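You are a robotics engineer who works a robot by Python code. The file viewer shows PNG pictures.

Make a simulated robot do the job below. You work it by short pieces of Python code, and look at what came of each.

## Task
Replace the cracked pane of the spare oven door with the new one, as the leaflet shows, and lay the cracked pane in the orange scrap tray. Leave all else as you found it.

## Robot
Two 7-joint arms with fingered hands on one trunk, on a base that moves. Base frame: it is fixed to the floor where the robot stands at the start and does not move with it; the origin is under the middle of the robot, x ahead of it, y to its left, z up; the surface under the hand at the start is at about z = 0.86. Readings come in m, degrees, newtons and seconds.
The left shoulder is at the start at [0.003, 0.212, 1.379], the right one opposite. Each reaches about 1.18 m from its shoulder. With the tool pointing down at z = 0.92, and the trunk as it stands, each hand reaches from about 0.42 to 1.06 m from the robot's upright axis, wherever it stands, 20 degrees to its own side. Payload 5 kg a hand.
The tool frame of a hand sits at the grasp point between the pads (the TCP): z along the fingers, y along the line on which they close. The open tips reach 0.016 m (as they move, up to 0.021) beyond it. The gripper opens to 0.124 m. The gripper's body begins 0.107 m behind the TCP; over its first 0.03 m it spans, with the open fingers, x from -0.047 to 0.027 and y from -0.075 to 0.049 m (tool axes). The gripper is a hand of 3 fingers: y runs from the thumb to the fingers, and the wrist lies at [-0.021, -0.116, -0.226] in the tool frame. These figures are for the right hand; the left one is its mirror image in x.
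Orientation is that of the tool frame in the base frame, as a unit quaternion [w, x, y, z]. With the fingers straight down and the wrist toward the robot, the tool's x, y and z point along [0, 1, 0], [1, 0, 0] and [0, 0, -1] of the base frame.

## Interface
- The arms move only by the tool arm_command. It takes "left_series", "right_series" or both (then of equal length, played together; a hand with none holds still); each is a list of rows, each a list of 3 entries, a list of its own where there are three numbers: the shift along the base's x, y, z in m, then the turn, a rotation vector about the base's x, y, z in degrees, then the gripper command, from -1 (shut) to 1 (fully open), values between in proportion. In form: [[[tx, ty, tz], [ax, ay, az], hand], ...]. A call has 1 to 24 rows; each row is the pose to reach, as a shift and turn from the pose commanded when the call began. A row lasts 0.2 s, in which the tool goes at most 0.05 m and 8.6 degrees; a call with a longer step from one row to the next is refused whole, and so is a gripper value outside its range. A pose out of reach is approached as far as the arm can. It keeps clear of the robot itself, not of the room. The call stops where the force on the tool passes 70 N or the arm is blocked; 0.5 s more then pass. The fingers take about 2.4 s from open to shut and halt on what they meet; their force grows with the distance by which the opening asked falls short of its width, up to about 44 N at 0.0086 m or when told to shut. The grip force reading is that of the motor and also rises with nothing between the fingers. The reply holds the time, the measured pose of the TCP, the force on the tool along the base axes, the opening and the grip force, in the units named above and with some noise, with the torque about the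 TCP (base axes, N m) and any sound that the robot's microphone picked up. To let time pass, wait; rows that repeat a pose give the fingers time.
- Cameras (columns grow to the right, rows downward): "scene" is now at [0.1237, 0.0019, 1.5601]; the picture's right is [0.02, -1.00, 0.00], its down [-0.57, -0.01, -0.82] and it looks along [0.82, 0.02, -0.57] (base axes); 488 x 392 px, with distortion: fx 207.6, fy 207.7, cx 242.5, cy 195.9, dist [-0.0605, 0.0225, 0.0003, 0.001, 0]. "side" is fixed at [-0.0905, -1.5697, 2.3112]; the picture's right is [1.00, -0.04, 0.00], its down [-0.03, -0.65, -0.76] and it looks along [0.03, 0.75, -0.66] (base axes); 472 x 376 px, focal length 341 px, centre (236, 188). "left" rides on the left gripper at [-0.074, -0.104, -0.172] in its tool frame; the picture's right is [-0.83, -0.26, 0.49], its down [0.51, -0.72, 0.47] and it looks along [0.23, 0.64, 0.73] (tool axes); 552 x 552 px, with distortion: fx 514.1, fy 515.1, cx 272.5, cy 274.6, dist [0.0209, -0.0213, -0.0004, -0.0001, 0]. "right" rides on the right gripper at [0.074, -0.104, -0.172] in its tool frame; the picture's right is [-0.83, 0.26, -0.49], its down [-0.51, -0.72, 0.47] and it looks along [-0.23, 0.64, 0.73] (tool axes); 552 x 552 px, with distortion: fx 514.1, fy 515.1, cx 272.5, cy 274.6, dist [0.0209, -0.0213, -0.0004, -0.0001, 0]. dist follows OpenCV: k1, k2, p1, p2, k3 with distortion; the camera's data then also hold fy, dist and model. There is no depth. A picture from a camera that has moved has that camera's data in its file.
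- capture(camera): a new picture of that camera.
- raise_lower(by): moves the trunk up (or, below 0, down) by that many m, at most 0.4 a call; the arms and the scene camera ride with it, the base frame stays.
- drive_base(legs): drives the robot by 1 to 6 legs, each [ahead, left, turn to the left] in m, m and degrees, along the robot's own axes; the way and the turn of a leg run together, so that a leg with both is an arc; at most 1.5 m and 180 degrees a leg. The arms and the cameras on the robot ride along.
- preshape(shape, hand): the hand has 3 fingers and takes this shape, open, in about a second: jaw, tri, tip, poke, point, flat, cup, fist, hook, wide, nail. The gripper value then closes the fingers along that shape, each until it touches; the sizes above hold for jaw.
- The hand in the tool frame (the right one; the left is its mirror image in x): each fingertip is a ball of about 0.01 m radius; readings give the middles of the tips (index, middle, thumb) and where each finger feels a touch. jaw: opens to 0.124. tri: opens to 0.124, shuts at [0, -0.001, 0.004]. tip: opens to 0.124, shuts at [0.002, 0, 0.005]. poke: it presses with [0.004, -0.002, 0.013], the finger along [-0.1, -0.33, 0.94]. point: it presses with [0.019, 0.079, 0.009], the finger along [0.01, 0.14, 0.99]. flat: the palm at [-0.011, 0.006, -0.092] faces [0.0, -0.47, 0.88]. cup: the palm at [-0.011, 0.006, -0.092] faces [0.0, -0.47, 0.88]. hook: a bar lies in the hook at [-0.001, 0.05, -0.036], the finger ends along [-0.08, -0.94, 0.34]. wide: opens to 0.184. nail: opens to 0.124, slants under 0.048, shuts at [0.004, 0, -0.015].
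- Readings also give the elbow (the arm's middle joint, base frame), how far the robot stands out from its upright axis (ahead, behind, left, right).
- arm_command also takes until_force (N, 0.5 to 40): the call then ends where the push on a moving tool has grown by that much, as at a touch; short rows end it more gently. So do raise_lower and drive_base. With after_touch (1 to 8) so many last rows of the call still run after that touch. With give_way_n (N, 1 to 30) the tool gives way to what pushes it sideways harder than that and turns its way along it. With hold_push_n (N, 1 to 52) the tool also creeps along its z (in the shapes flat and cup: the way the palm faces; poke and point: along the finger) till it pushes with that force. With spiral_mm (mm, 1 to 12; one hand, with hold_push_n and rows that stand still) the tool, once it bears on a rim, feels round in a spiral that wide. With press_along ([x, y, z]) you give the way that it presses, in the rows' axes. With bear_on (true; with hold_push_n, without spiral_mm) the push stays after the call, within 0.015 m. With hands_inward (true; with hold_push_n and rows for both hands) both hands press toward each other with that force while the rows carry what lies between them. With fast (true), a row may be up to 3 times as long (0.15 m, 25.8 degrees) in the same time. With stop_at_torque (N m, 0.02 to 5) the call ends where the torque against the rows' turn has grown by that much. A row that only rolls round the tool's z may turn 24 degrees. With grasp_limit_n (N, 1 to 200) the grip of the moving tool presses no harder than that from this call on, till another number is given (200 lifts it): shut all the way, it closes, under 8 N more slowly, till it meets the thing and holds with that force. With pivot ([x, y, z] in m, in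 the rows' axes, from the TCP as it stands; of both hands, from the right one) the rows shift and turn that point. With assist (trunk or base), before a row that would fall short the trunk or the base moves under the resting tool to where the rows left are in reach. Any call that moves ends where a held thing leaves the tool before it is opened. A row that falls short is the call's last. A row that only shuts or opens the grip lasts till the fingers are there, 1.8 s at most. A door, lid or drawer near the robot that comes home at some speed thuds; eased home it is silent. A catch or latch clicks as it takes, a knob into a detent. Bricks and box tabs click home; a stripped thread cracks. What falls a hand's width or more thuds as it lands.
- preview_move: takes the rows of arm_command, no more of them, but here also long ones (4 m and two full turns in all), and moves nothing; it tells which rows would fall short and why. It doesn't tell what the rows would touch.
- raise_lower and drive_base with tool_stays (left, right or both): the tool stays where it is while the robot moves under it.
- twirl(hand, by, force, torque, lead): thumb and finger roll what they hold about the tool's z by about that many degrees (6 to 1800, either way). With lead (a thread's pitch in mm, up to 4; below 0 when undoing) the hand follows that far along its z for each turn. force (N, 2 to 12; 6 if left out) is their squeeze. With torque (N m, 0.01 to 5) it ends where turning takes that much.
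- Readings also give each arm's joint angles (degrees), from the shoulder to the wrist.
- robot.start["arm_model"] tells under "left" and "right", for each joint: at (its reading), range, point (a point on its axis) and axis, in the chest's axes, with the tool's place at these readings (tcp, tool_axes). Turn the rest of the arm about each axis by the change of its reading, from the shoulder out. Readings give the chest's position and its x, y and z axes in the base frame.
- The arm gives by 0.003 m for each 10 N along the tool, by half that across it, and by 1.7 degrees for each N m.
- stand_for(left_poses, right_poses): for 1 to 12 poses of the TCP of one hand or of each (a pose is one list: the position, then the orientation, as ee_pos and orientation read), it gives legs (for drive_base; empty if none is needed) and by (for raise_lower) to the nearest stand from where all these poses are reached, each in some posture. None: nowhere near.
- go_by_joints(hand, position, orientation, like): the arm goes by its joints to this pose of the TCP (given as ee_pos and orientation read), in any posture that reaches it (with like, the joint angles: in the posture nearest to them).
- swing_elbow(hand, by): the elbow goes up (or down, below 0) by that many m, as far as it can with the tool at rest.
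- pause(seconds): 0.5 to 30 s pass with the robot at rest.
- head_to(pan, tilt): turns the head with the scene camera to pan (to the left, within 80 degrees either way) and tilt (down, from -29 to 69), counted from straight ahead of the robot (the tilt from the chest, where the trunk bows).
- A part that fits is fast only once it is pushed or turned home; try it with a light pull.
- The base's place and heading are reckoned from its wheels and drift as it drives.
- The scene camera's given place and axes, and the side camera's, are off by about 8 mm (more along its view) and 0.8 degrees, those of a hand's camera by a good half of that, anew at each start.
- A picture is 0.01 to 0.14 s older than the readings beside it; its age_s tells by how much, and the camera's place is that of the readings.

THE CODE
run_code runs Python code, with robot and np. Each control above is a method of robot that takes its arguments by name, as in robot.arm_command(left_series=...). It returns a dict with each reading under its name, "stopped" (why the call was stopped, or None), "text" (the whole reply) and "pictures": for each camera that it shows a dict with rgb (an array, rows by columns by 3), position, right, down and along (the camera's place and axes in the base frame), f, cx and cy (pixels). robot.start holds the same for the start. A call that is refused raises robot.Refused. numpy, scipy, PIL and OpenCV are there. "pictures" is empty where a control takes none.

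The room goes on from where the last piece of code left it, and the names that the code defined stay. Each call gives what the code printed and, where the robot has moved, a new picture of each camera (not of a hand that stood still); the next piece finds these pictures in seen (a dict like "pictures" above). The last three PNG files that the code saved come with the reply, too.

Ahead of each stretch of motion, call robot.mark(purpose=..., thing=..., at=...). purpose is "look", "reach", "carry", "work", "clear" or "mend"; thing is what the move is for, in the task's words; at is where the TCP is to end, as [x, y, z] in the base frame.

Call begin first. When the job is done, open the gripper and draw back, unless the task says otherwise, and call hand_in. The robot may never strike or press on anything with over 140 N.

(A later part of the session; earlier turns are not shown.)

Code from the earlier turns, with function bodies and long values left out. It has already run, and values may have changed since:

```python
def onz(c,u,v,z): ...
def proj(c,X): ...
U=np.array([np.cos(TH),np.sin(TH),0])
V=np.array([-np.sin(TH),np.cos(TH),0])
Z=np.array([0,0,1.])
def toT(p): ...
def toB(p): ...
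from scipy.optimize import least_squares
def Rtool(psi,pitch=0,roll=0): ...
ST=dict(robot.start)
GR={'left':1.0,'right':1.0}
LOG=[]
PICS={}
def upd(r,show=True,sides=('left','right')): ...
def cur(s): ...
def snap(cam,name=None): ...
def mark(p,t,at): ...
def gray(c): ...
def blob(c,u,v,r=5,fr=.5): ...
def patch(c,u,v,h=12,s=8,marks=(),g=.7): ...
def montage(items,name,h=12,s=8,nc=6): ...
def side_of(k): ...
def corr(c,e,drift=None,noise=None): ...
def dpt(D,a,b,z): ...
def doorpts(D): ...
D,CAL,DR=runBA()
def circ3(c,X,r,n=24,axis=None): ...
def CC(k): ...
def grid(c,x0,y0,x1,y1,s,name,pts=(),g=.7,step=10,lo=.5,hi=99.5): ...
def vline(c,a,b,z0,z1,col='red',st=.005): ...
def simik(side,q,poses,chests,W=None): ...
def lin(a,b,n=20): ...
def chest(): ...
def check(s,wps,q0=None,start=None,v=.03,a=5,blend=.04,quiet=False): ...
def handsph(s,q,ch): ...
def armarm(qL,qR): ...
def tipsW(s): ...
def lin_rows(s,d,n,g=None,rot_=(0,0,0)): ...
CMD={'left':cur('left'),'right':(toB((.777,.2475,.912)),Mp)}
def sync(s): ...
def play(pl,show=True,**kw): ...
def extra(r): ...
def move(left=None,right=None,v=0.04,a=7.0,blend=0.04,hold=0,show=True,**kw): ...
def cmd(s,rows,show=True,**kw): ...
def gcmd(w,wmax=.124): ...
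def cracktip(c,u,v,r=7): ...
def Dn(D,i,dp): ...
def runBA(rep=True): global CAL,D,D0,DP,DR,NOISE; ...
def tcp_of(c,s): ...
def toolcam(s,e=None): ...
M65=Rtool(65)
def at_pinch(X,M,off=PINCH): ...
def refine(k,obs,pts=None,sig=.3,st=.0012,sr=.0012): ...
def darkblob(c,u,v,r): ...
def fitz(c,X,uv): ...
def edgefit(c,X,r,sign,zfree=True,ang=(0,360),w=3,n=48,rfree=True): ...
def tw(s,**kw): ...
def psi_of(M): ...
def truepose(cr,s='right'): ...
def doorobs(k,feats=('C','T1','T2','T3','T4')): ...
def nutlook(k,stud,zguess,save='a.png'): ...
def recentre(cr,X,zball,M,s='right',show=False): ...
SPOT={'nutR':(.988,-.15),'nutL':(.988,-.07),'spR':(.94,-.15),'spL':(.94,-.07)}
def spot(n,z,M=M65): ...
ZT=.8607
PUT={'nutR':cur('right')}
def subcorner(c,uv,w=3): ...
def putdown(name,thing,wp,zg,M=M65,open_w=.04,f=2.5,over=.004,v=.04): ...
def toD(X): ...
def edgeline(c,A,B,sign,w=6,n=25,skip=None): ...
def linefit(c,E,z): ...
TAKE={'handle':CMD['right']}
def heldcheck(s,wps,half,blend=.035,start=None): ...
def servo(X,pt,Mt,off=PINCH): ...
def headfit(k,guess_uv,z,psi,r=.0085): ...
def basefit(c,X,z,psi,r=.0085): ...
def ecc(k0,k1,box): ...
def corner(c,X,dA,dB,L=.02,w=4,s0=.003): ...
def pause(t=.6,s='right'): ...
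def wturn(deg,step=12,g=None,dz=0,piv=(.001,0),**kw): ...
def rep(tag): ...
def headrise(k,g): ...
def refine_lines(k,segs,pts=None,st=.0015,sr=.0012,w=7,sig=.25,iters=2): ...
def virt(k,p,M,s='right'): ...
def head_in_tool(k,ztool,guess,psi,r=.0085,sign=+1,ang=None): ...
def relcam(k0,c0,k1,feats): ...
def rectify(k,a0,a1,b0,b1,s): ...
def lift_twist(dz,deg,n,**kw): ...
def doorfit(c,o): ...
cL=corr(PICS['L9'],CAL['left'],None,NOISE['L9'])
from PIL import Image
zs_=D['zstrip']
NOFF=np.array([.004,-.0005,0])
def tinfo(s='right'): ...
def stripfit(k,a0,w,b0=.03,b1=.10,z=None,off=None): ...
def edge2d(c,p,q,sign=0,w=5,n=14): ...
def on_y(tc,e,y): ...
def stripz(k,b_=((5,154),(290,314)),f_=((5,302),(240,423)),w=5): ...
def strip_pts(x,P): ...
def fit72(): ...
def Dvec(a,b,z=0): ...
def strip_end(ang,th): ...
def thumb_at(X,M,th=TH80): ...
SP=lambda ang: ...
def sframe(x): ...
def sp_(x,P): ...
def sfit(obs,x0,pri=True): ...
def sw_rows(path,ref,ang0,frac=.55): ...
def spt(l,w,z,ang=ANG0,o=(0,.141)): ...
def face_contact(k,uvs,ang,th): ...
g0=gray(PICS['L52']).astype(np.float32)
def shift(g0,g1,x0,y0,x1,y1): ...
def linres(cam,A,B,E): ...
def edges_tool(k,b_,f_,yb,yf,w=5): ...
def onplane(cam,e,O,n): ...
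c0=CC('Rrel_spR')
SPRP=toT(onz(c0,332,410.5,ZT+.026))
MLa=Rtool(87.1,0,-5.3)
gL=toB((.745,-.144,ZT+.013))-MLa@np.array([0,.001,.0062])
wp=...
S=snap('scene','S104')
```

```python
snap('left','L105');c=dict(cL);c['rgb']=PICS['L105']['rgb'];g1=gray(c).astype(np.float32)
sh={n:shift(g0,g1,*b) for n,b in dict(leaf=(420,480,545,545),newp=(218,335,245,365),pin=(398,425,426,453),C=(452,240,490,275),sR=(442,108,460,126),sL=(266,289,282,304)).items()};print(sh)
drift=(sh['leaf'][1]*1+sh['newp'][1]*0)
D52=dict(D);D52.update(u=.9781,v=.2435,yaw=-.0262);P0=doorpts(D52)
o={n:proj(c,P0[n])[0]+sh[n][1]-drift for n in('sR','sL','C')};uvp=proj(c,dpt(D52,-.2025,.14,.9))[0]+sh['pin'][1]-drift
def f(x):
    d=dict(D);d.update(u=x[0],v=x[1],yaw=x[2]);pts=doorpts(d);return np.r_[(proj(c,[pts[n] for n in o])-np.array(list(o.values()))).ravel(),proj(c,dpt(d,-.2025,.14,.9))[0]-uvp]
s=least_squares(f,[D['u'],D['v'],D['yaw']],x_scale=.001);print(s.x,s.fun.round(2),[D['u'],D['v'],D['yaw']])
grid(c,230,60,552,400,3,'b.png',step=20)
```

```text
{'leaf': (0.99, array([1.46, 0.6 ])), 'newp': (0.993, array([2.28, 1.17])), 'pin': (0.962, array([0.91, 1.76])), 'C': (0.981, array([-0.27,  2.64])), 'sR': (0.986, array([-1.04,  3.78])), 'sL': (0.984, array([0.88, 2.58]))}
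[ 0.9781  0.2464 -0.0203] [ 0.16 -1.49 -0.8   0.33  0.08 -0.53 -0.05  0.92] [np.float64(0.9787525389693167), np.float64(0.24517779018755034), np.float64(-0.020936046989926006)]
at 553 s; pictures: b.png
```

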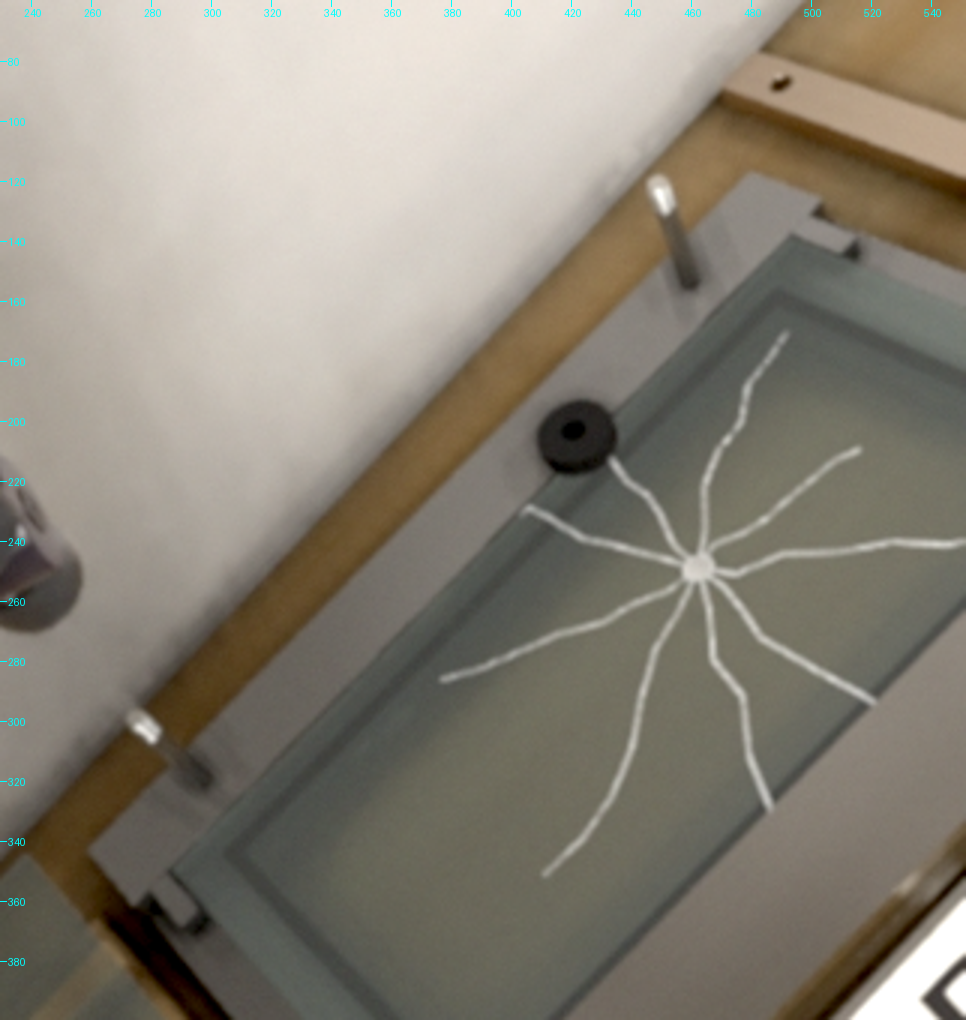

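```python
D.update(u=.9785,v=.2459,yaw=-.0205);YAW=np.degrees(D['yaw']);sR=dpt(D,0,-D['sp'],D['zs']);sL=dpt(D,0,D['sp'],D['zs'])
sync('right');p0,M0_=CMD['right']
gN=dpt(D,-.020,-.0565,.879)-M65@NOFF
mark('mend','nut (prop, back to the table)',gN)
w1=[(p0+Z*.05,M0_,GR['right']),(toB((.83,-.06,.975)),Rtool(80),GR['right']),(toB((.89,.07,.975)),Rtool(70),GR['right'])]
q1,e1=check('right',w1)
g=gcmd(.042);w2=[(gN+Z*.06,M65,g),(gN+Z*.018,M65,g)];check('right',w2,q0=q1,start=e1)
move(right=w1,blend=.03,show=False)
upd(robot.preshape(shape='nail',hand='right'),show=False);GR['right']=1.0
move(right=w2,v=.022,blend=.03)
snap('right','R106');cr=CC('R106');print(ST['right_fingertips'])
grid(cr,150,280,400,520,4,'a.png',[tuple(proj(cr,dpt(D,-.020,-.0565,.8984))[0])],step=20,hi=97)
```

```text
check right {'leaf': (0.077, 'cam'), 'rear': (0.096, 'wrist'), 'left': (0.517, 'palm'), 'shelf': (0.154, 'fore')} margin [95.0, 60.0, 54.0, 18.0, 75.0, 71.0, 135.0] swivel 90 q [75.0, 59.0, -85.0, 108.0, 73.0, -44.0, 3.0]
check right {'leaf': (0.087, 'cam'), 'rear': (0.035, 'wrist'), 'left': (0.4, 'palm'), 'shelf': (0.157, 'fore')} margin [95.0, 64.0, 61.0, 37.0, 91.0, 71.0, 164.0] swivel 87 q [73.0, 41.0, -86.0, 88.0, 68.0, -41.0, 7.0]
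t 559.0 stopped: None {}
  right T [0.9631 0.1907 0.8976] F [ 0.7  0.3 -0.1] w 0.0418 gf 0.1 q [72.0, 41.2, -85.2, 87.5, 68.3, -41.0, 6.2] elb [ 0.751 -0.314  1.225]
[[0.0029, 0.0311, -0.0139], [-0.0127, -0.0042, -0.0559], [0.0039, -0.0321, -0.0162]]
at 559 s; pictures: scene, right, side, a.png
```

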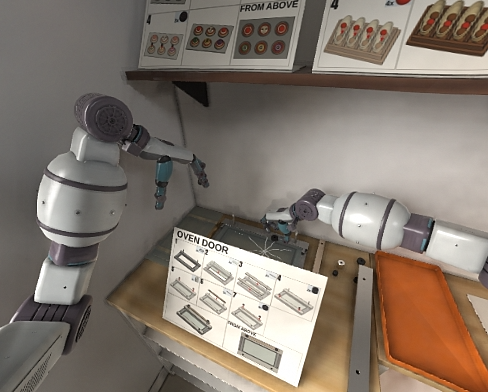

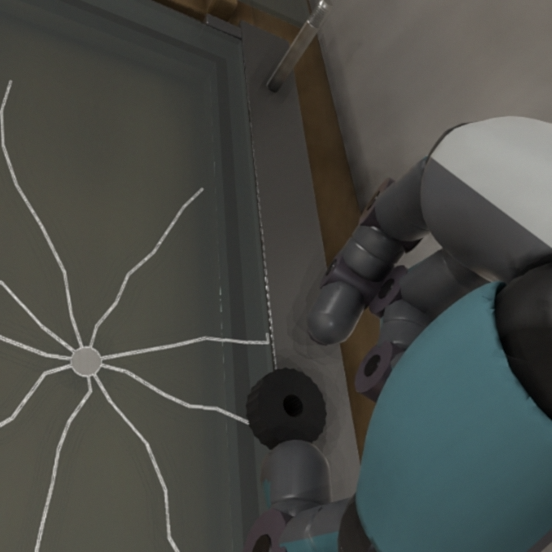

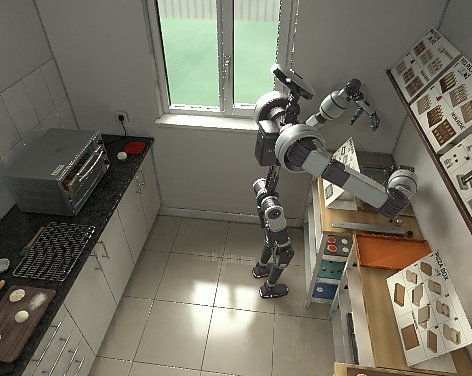

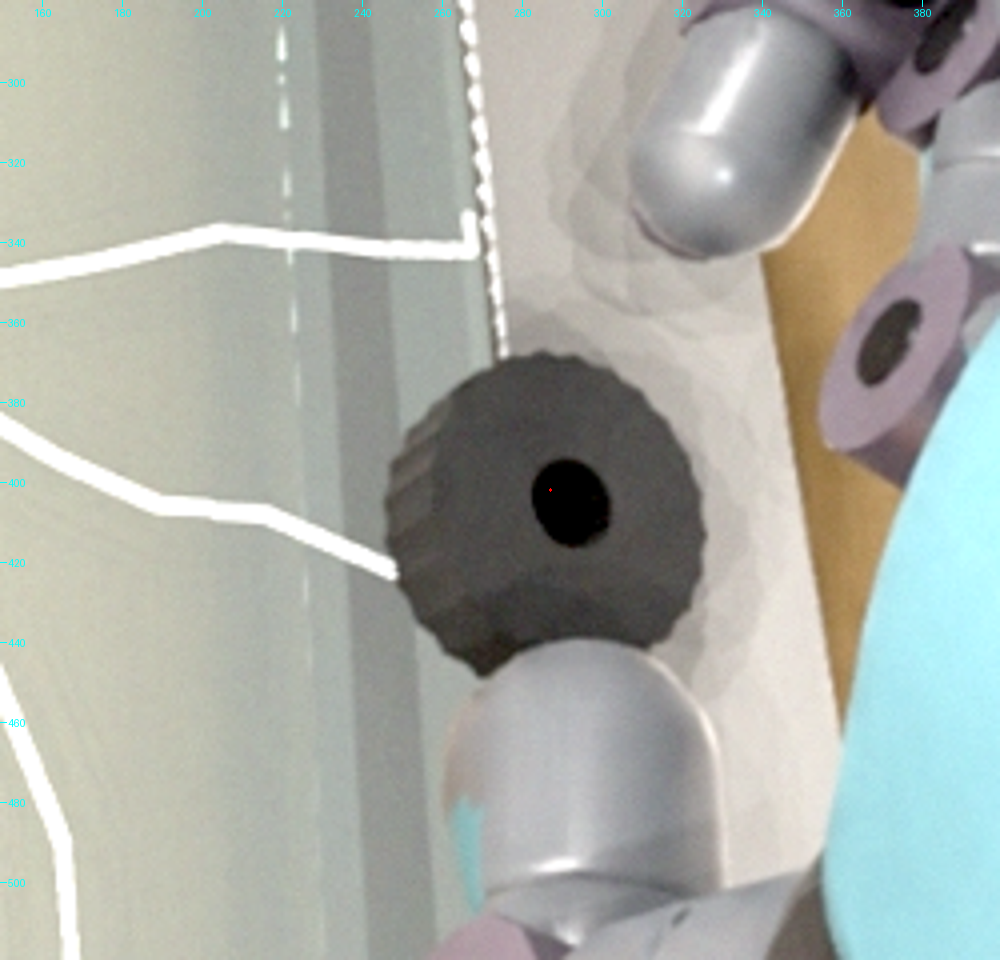

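```python
p,M=cur('right');d=onz(cr,292,405.2,.8984)-(p+M@np.array([.0035,-.0005,0]));d[2]=0;print(toT(d))
cmd('right',[[d*min(1,(i+1)/2)-Z*z,[0,0,0],g] for i,z in enumerate((.004,.010,.015,.0175))],show=False)
r=cmd('right',[[[0,0,0],[0,0,0],g]]*3+[[[0,0,0],[0,0,0],-1]]*2,hold_push_n=2.5,grasp_limit_n=8);tinfo()
snap('right','R107')
```

```text
[-0.0005 -0.003   0.    ]
t 562.2 stopped: None {}
  right T [0.963  0.1839 0.8799] F [0.1 0.3 1.4] w 0.0238 gf 8.1 q [71.5, 41.2, -86.2, 86.7, 68.1, -39.4, 5.8] elb [ 0.747 -0.315  1.222]
  extra {'left_mean force': [-0.05, 0.14, -0.13], 'right_mean force': [0.4, 0.52, 2.2], 'right_touch': [[0.0057, 0.0131, -0.0132], None, [0.0041, -0.0161, -0.0168]]}
  tips [[4.6, 19.8, -15.1], [-13.9, -3.2, -61.3], [2.8, -23.6, -17.3]] touch rel [[1.1, -6.7, 1.9], None, [1.3, 7.5, 0.5]] torque [ 0.04  0.01 -0.02]
at 562 s; pictures: scene, right, side
```

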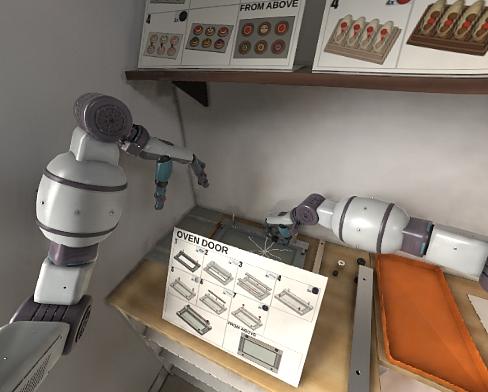

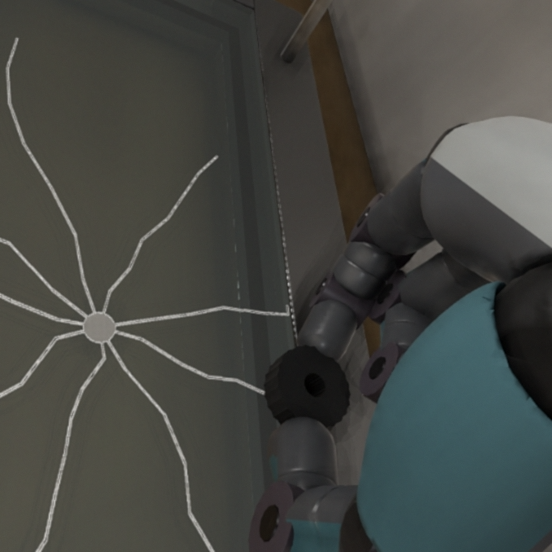

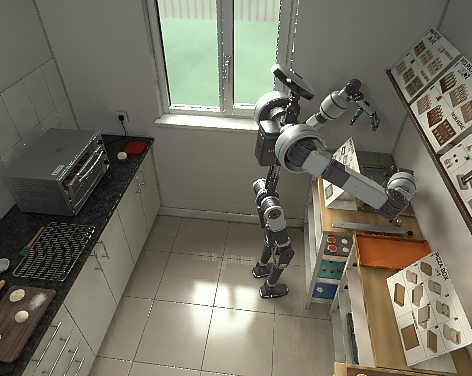

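```python
p0,M0_=CMD['right'];gP=toB((.992,-.068,ZT-.0048))-M65@np.array([.005,-.0015,0])
wp=[(p0+Z*.045-U*.01,M65,-1),(toB((.925,.08,.945)),M65,-1),(gP+Z*.05,M65,-1),(gP+Z*.008,M65,-1)]
check('right',wp,blend=.025);mark('mend','nut (prop, back to the table)',gP)
move(right=wp,blend=.025,show=False)
r=cmd('right',lin_rows('right',-Z*.012,5),until_force=2.5);tinfo()
PUT['nutL']=cur('right');snap('right','Rput_nutL2');SPOT['nutL']=tuple(toT(cur('right')[0]+cur('right')[1]@np.array([.005,-.0015,0]))[:2]);print(SPOT['nutL'])
cmd('right',[[[0,0,0],[0,0,0],gcmd(.04)]]*2,show=False,grasp_limit_n=200);snap('right','Rrel_nutL2')
# front strip: index low on the outer face, thumb nail on the pane
AF=(D['uf']+D['uf']+D['wf'])/2;print(AF)
MF=Rtool(180+YAW,8)
IDX=np.array([.0035,.0338,-.0140]);THB=np.array([.0025,-.0340,-.0160])
gF=dpt(D,AF,0,.8947)-MF@np.array([.0015,0,0])-np.array([0,0,(MF@THB)[2]])-(MF@np.array([0,0,-.013]))*[1,1,0]
print(toD(gF),toD(gF+MF@IDX),toD(gF+MF@THB))
p0,M0_=CMD['right']
wp=[(p0+Z*.06,M65,GR['right']),(toB((.90,-.01,.975)),Rtool(100),gcmd(.049)),(toB((.80,.14,.97)),Rtool(165,5),gcmd(.049)),(gF+Z*.06,MF,gcmd(.049)),(gF+Z*.022,MF,gcmd(.049))]
q,_=check('right',wp,blend=.03);print(armarm(ST['left_joint angles'],q))
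```

```text
check right {'leaf': (0.116, 'cam'), 'rear': (0.007, 'palm'), 'left': (0.404, 'palm'), 'shelf': (0.173, 'fore')} margin [96.0, 65.0, 61.0, 42.0, 71.0, 72.0, 146.0] swivel 97 q [67.0, 62.0, -85.0, 88.0, 93.0, -34.0, -26.0]
t 566.3 stopped: stopped in row 5 (right hand): the force on the tool changed by as much as was asked; the commanded pose now lies on the row's line, as far along as the tool got {}
  right T [ 0.997  -0.0681  0.8582] F [ 0.6  0.6 -0.4] w 0.0225 gf 7.9 q [66.0, 61.8, -83.8, 87.6, 92.9, -33.9, -26.7] elb [ 0.677 -0.469  1.252]
  extra {'right_touch': [[0.0051, 0.0132, -0.0156], None, [0.003, -0.0153, -0.0158]]}
  tips [[5.2, 20.0, -16.0], [-13.0, -2.7, -71.1], [3.7, -24.1, -16.5]] touch rel [[-0.1, -6.8, 0.4], None, [-0.7, 8.8, 0.7]] torque [ 0.04 -0.    0.  ]
(np.float64(0.9918057956520303), np.float64(-0.06737615529143307))
-0.1986543388675142
[-0.1968  0.0015  0.8741] [-0.2323 -0.002   0.8833] [-0.1654 -0.001   0.8947]
check right {'leaf': (0.068, 'fore'), 'rear': (0.007, 'palm'), 'left': (0.313, 'wrist'), 'shelf': (0.152, 'fore')} margin [92.0, 45.0, 58.0, 45.0, 56.0, 29.0, 71.0] swivel 83 q [76.0, 22.0, -89.0, 80.0, 101.0, -85.0, -101.0]
(0.054, 'finger', 'wrist')
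at 568 s; pictures: scene, right, side
```

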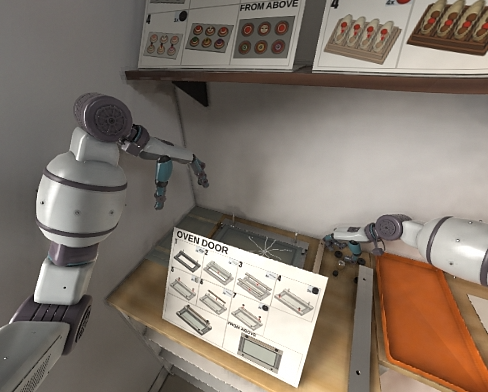

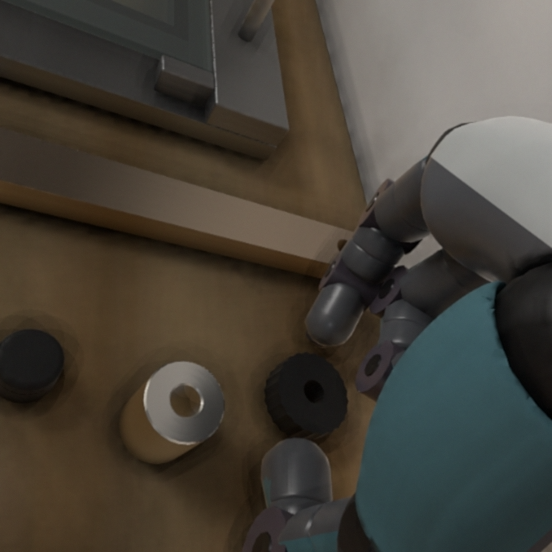

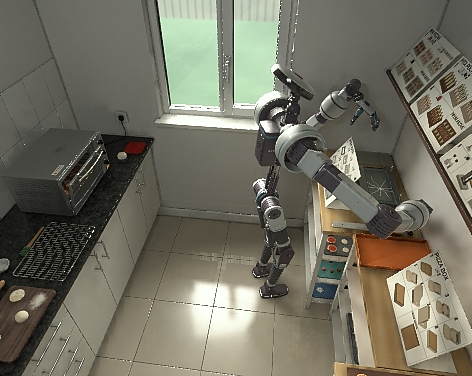

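```python
sync('right');MF=Rtool(180+YAW,5)
gF=dpt(D,AF,0,.8950)-MF@np.array([.0015,0,0])-np.array([0,0,(MF@THB)[2]])-(MF@np.array([0,0,-.013]))*[1,1,0]
print(toD(gF),toD(gF+MF@IDX),toD(gF+MF@THB))
p0,M0_=CMD['right'];g=gcmd(.050)
wp=[(p0+Z*.06,M65,GR['right']),(toB((.90,-.01,.975)),Rtool(100),g),(toB((.80,.14,.97)),Rtool(165,3),g),(gF+Z*.06,MF,g),(gF+Z*.024,MF,g)]
mark('reach','front strip',gF)
move(right=wp,blend=.03);tinfo()
snap('right','R108');snap('left','L108');cr=CC('R108')
Eo=edgeline(cr,dpt(D,D['uf'],-.02,zs_),dpt(D,D['uf'],-.11,zs_),0,w=8);Ei=edgeline(cr,dpt(D,D['uf']+D['wf'],-.02,zs_),dpt(D,D['uf']+D['wf'],-.09,zs_),0,w=5)
print(linefit(cr,Eo,zs_),linefit(cr,Ei,zs_),[toD(t).round(4) for t in tipsW('right')])
grid(cr,0,100,400,552,2,'a.png',[tuple(e) for e in np.vstack([Eo,Ei])],step=50)
```

```text
[-0.1975  0.0015  0.8761] [-0.2324 -0.002   0.8871] [-0.165 -0.001  0.895]
t 573.1 stopped: None {}
  right T [0.7824 0.2489 0.9004] F [ 0.2 -0.4 -0.9] w 0.0495 gf 0.1 q [75.4, 21.7, -87.6, 78.6, 103.0, -86.9, -102.2] elb [ 0.768 -0.151  1.215]
  tips [[3.5, 35.0, -13.1], [-13.3, -4.1, -57.2], [1.8, -35.6, -14.9]] touch rel None torque [-0.02 -0.02 -0.03]
(np.float64(-0.2222), np.float64(-0.23), 0.02) (np.float64(-0.1735), np.float64(-2.64), 0.54) [array([-0.2323, -0.0044,  0.9101]), array([-0.1976,  0.0124,  0.9577]), array([-0.1622, -0.0028,  0.9187])]
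at 573 s; pictures: scene, right, side, a.png
```

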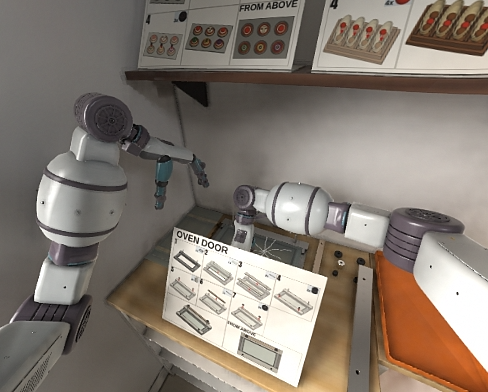

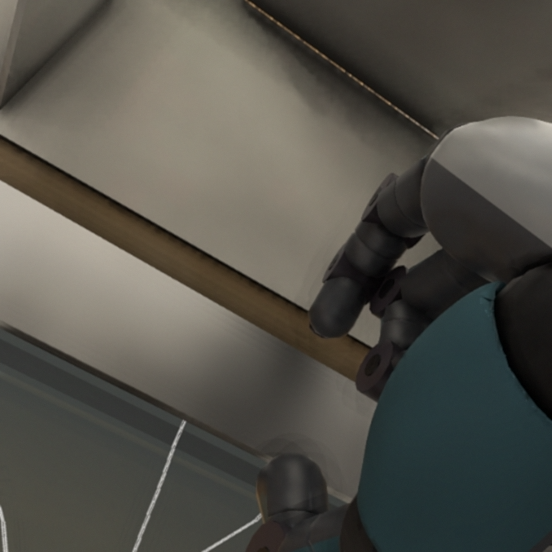

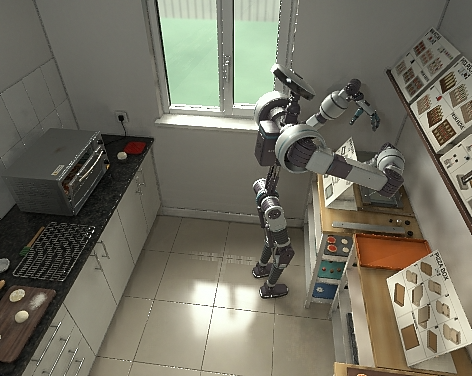

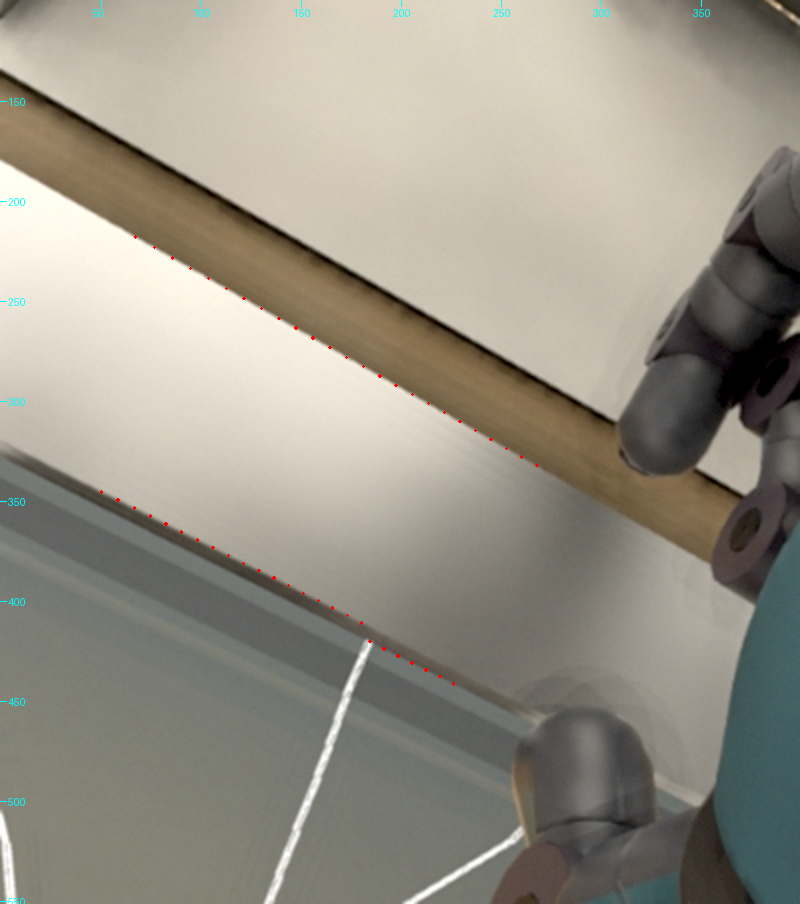

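```python
d=Dvec(-.002,.0035)
cmd('right',[[d*min(1,(i+1)/2)-Z*z,[0,0,0],g] for i,z in enumerate((.004,.010,.016,.020))],show=False)
r=cmd('right',[[[0,0,0],[0,0,0],g]]*5,hold_push_n=3);tinfo();print([toD(t).round(4) for t in tipsW('right')])
if r.get('right_touch') and r['right_touch'][2] and not r['right_touch'][0]:
    r=cmd('right',[[[0,0,0],[0,0,0],-1]]*3,hold_push_n=3,grasp_limit_n=22);tinfo();print([toD(t).round(4) for t in tipsW('right')])
snap('right','R109');TAKE['front']=cur('right')
```

```text
t 575.6 stopped: None {}
  right T [0.7799 0.2541 0.8774] F [0.3 0.4 3.2] w 0.0499 gf 0.0 q [74.5, 20.8, -88.9, 77.1, 102.3, -85.2, -103.2] elb [ 0.766 -0.147  1.209]
  extra {'left_mean force': [0.21, 0.05, -0.12], 'right_mean force': [0.48, -0.02, 1.42], 'right_touch': [None, None, [-0.0029, -0.0283, -0.0039]]}
  tips [[3.5, 35.0, -13.1], [-13.3, -4.1, -57.2], [1.5, -34.6, -14.9]] touch rel [None, None, [-4.4, 6.3, 11.0]] torque [ 0.05 -0.06  0.03]
[array([-0.2348,  0.0006,  0.8871]), array([-0.2001,  0.0174,  0.9347]), array([-0.1657,  0.0026,  0.8956])]
t 577.6 stopped: None {}
  right T [0.7796 0.2532 0.8769] F [ 0.7 -0.5  2.7] w 0.0374 gf 21.8 q [74.5, 20.7, -88.8, 76.9, 102.4, -85.4, -103.4] elb [ 0.761 -0.147  1.209]
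  extra {'left_mean force': [-0.18, 0.02, -0.04], 'right_mean force': [1.08, -0.39, 4.1], 'right_touch': [[0.0018, 0.0213, -0.0127], None, [0.002, -0.0246, -0.0111]]}
  tips [[3.7, 28.6, -14.6], [-13.8, -4.7, -69.7], [3.5, -31.2, -16.2]] touch rel [[-1.9, -7.3, 1.9], None, [-1.5, 6.6, 5.1]] torque [-0.05  0.02  0.04]
[array([-0.2289, -0.0004,  0.8887]), array([-0.201 ,  0.0171,  0.9467]), array([-0.1695, -0.0003,  0.896 ])]
at 578 s; pictures: scene, right, side
```

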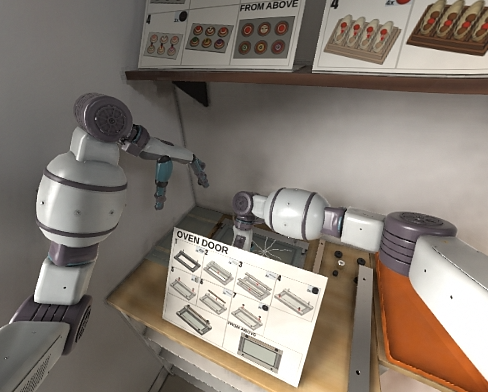

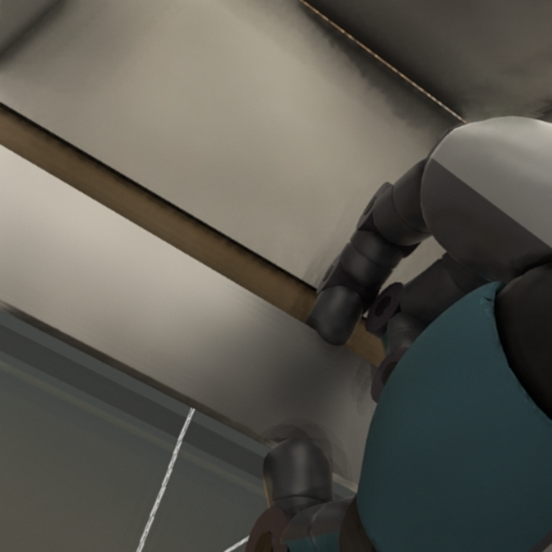

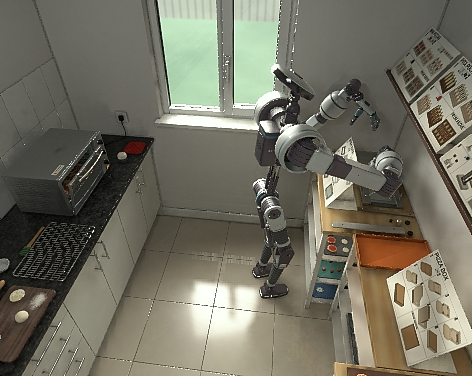

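```python
import time
from PIL import Image
for cam,k in (('right','R110'),('left','L110'),('scene','S110')): snap(cam,k)
ims=[Image.fromarray(PICS[k]['rgb']) for k in('R110','L110')]
o=Image.new('RGB',(1104,552));o.paste(ims[0],(0,0));o.paste(ims[1],(552,0));o.save('a.png')
Image.fromarray(PICS['S110']['rgb']).resize((976,784),Image.BICUBIC).save('b.png')
tinfo('right');print(toT(cur('right')[0]),GR,ST['right_grip_width'],ST['right_gripper_force'],toT(ST['right_force']))
print(LOG[-1])
```

```text
tips [[3.7, 28.6, -14.6], [-13.8, -4.7, -69.7], [3.5, -31.2, -16.2]] touch rel [[-1.9, -7.3, 1.9], None, [-1.5, 6.6, 5.1]] torque [-0.05  0.02  0.04]
[0.7796 0.2532 0.8769] {'left': 1.0, 'right': -1.0} 0.0374 21.8 [ 0.6951 -0.4867  2.7   ]
{'stopped': None, 'text': "clock: 577.6\nleft_ee_pos: [0.7841, 0.2732, 1.216]\nleft_orientation: [0.0, 0.867, 0.498, 0.0]\nleft_force: [-0.2, -1.3, -1.0]\nleft_mean force: [-0.18, 0.02, -0.04]\nleft_wrist_torque: [0.01, 0.01, 0.0]\nleft_grip_width: 0.1238\nleft_gripper_force: 0.0\nleft_shape: jaw\nleft_fingertips: [[-0.0089, 0.0711, 0.0039], [0.016, 0.0722, 0.0051], [-0.0008, -0.072, 0.0016]]\nleft_joint angles: [48.1, 25.8, -10.0, 118.7, 56.2, -110.8, -0.7]\nleft_elbow: [0.4577, 0.4488, 1.0802]\nright_ee_pos: [0.8117, 0.114, 0.8769]\nright_orientation: [0.03, -0.634, 0.772, -0.037]\nright_force: [0.6, -0.6, 2.7]\nright_mean force: [1.08, -0.39, 4.1]\nright_wrist_torque: [-0.05, 0.03, 0.04]\nright_grip_width: 0.0374\nright_gripper_force: 21.8\nright_shape: nail\nright_fingertips: [[0.0037, 0.0286, -0.0146], [-0.0138, -0.0047, -0.0697], [0.0035, -0.0312, -0.0162]]\nright_touch: [[0.0018, 0.0213, -0.0127], -, [0.002, -0.0246, -0.0111]]\nright_joint angles: [74.5, 20.7, -88.8, 76.9, 102.4, -85.4, -103.4]\nright_elbow: [0.7237, -0.2768, 1.2087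]\nright joints allow a turn about the tool's z of: [200.0, -90.0]\ntrunk travel left (down, up): [-0.564, -0.001]\nrobot x, y, heading: [0.2297, -0.0214, 12.0]\nstands out: [0.757, 0.26, 0.5, 0.428]\nchest position: [0.2176, -0.0277, 1.3823]\nchest axes: [[0.9719, 0.2061, -0.1137], [-0.2075, 0.9782, 0.0], [0.1112, 0.0235, 0.9935]]\nhead pan, tilt: [1.1, 34.8]\nstops so far: 2", 'clock': 577.6, 'left_ee_pos': [0.7841, 0.2732, 1.216], 'left_orientation': [0.0, 0.867, 0.498, 0.0], 'left_force': [-0.2, -1.3, -1.0], 'left_mean force': [-0.18, 0.02, -0.04], 'left_wrist_torque': [0.01, 0.01, 0.0], 'left_grip_width': 0.1238, 'left_gripper_force': 0.0, 'left_shape': 'jaw', 'left_fingertips': [[-0.0089, 0.0711, 0.0039], [0.016, 0.0722, 0.0051], [-0.0008, -0.072, 0.0016]], 'left_joint angles': [48.1, 25.8, -10.0, 118.7, 56.2, -110.8, -0.7], 'left_elbow': [0.4577, 0.4488, 1.0802], 'right_ee_pos': [0.8117, 0.114, 0.8769], 'right_orientation': [0.03, -0.634, 0.772, -0.037], 'right_force': [0.6, -0.6, 2.7], 'right_mean force': [1.08, -0.39, 4.1], 'right_wrist_torque': [-0.05, 0.03, 0.04], 'right_grip_width': 0.0374, 'right_gripper_force': 21.8, 'right_shape': 'nail', 'right_fingertips': [[0.0037, 0.0286, -0.0146], [-0.0138, -0.0047, -0.0697], [0.0035, -0.0312, -0.0162]], 'right_touch': [[0.0018, 0.0213, -0.0127], None, [0.002, -0.0246, -0.0111]], 'right_joint angles': [74.5, 20.7, -88.8, 76.9, 102.4, -85.4, -103.4], 'right_elbow': [0.7237, -0.2768, 1.2087], "right joints allow a turn about the tool's z of": [200.0, -90.0], 'trunk travel left (down, up)': [-0.564, -0.001], 'robot x, y, heading': [0.2297, -0.0214, 12.0], 'stands out': [0.757, 0.26, 0.5, 0.428], 'chest position': [0.2176, -0.0277, 1.3823], 'chest axes': [[0.9719, 0.2061, -0.1137], [-0.2075, 0.9782, 0.0], [0.1112, 0.0235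, 0.9935]], 'head pan, tilt': [1.1, 34.8], 'stops so far': 2}
at 578 s; pictures: a.png, b.png
```

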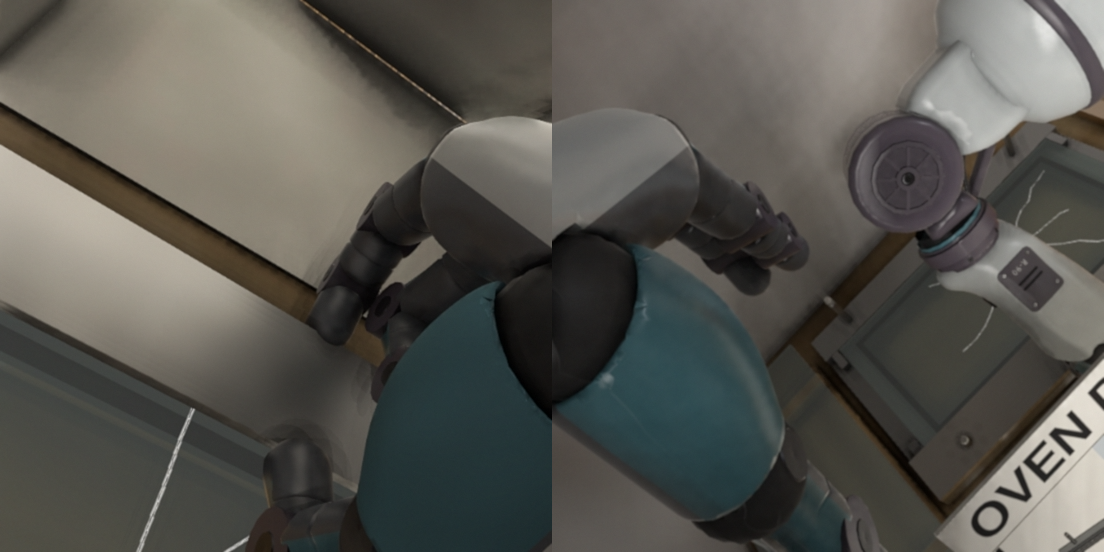

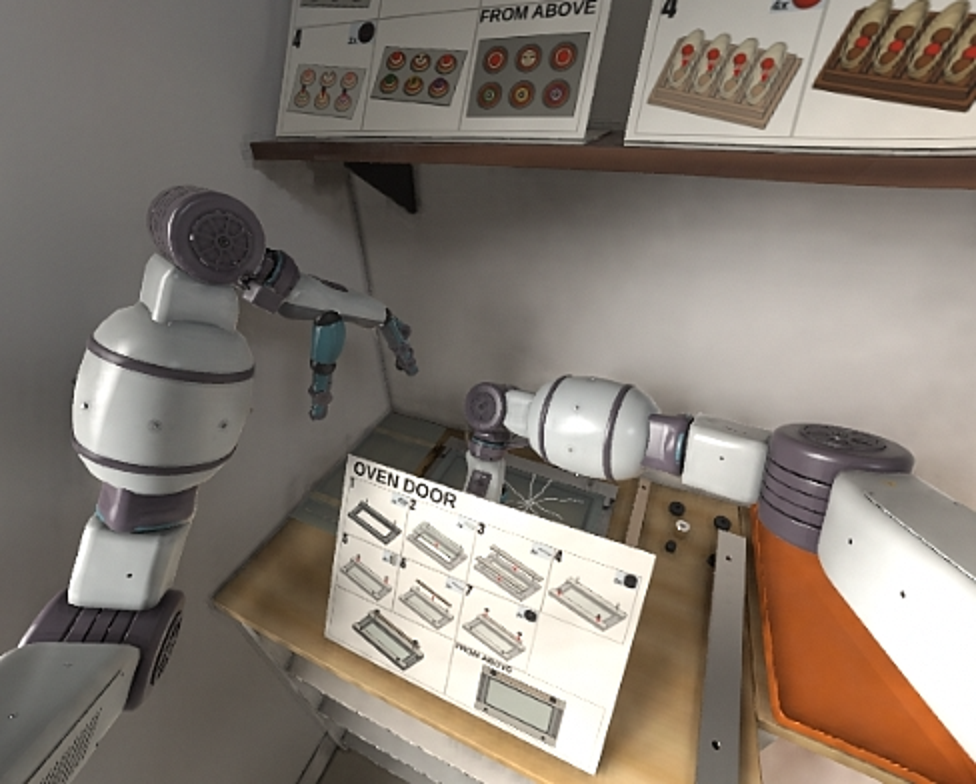

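```python
p,M=cur('right');mark('carry','front strip',p+Z*.022)
rows=[[Z*z,[0,0,0],-1] for z in(.002,.005,.009,.014,.019,.022,.022,.022)]
r=cmd('right',rows,grasp_limit_n=26)
tinfo('right');print(r.get('right_mean force'))
snap('right','R111');snap('left','L111')
ims=[Image.fromarray(PICS[k]['rgb']) for k in('R111','L111')]
o=Image.new('RGB',(1104,552));o.paste(ims[0],(0,0));o.paste(ims[1],(552,0));o.save('a.png')
```

```text
t 579.3 stopped: None {}
  right T [0.7794 0.2541 0.8978] F [-1.4  1.5 -1.8] w 0.0342 gf 25.4 q [75.4, 21.4, -87.9, 78.7, 102.9, -86.4, -101.7] elb [ 0.765 -0.149  1.219]
  extra {'left_mean force': [-0.29, -0.04, 0.29], 'right_mean force': [-0.62, 1.18, -1.0], 'right_touch': [[0.0041, 0.0199, -0.0133], None, [-0.0021, -0.0241, -0.0033]]}
  tips [[4.0, 25.4, -15.5], [-12.8, -3.3, -71.3], [2.5, -30.4, -15.5]] touch rel [[0.1, -5.5, 2.2], None, [-4.6, 6.3, 12.2]] torque [ 0.02  0.01 -0.09]
[-0.62, 1.18, -1.0]
at 579 s; pictures: scene, right, side, a.png
```

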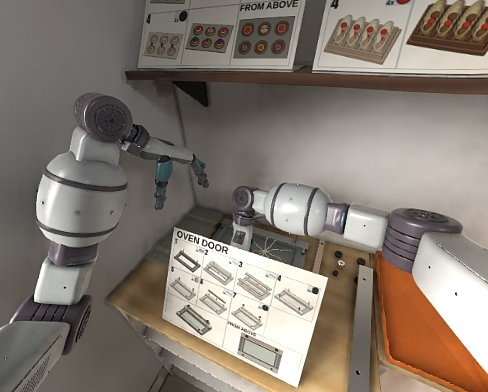

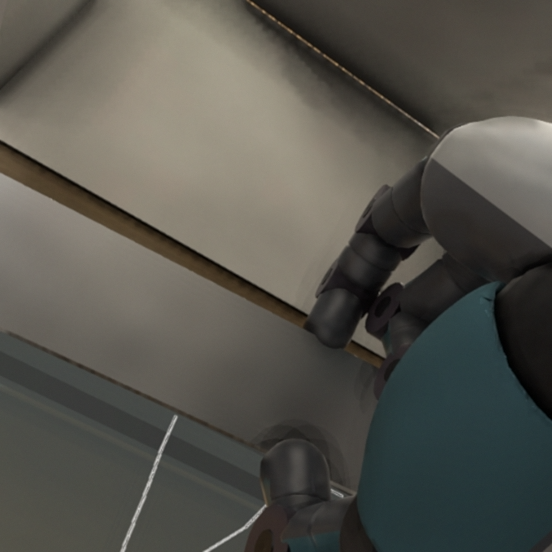

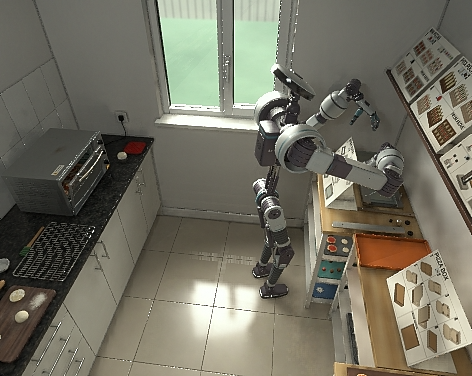

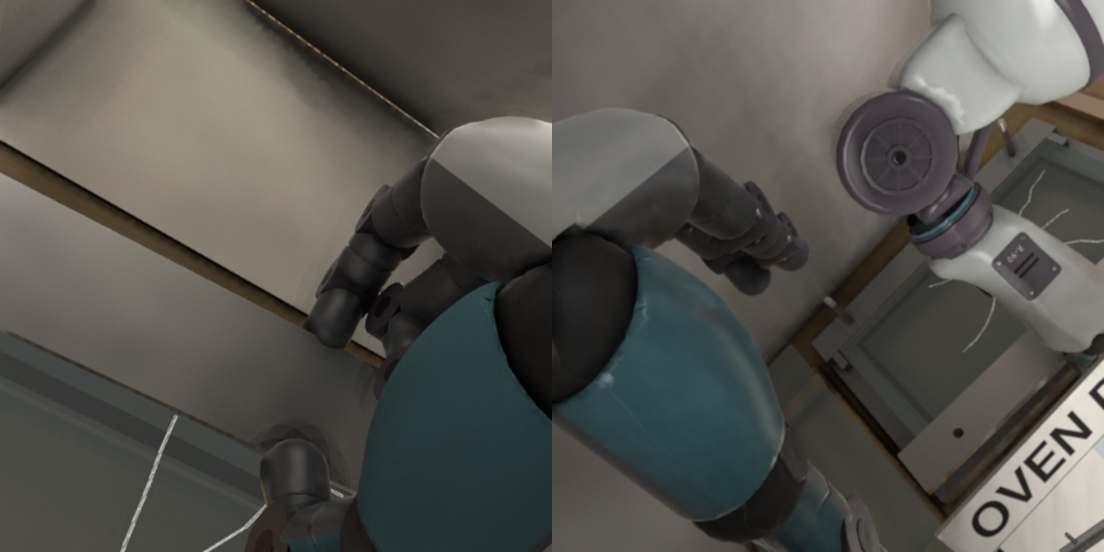

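```python
grid(PICS['R111'],0,120,400,520,3,'a.png',step=20)
grid(PICS['L111'],300,300,552,552,4,'b.png',step=20)
grid(PICS['L110'],300,300,552,552,4,'c.png',step=20)
```

```text
at 579 s; pictures: a.png, b.png, c.png
```

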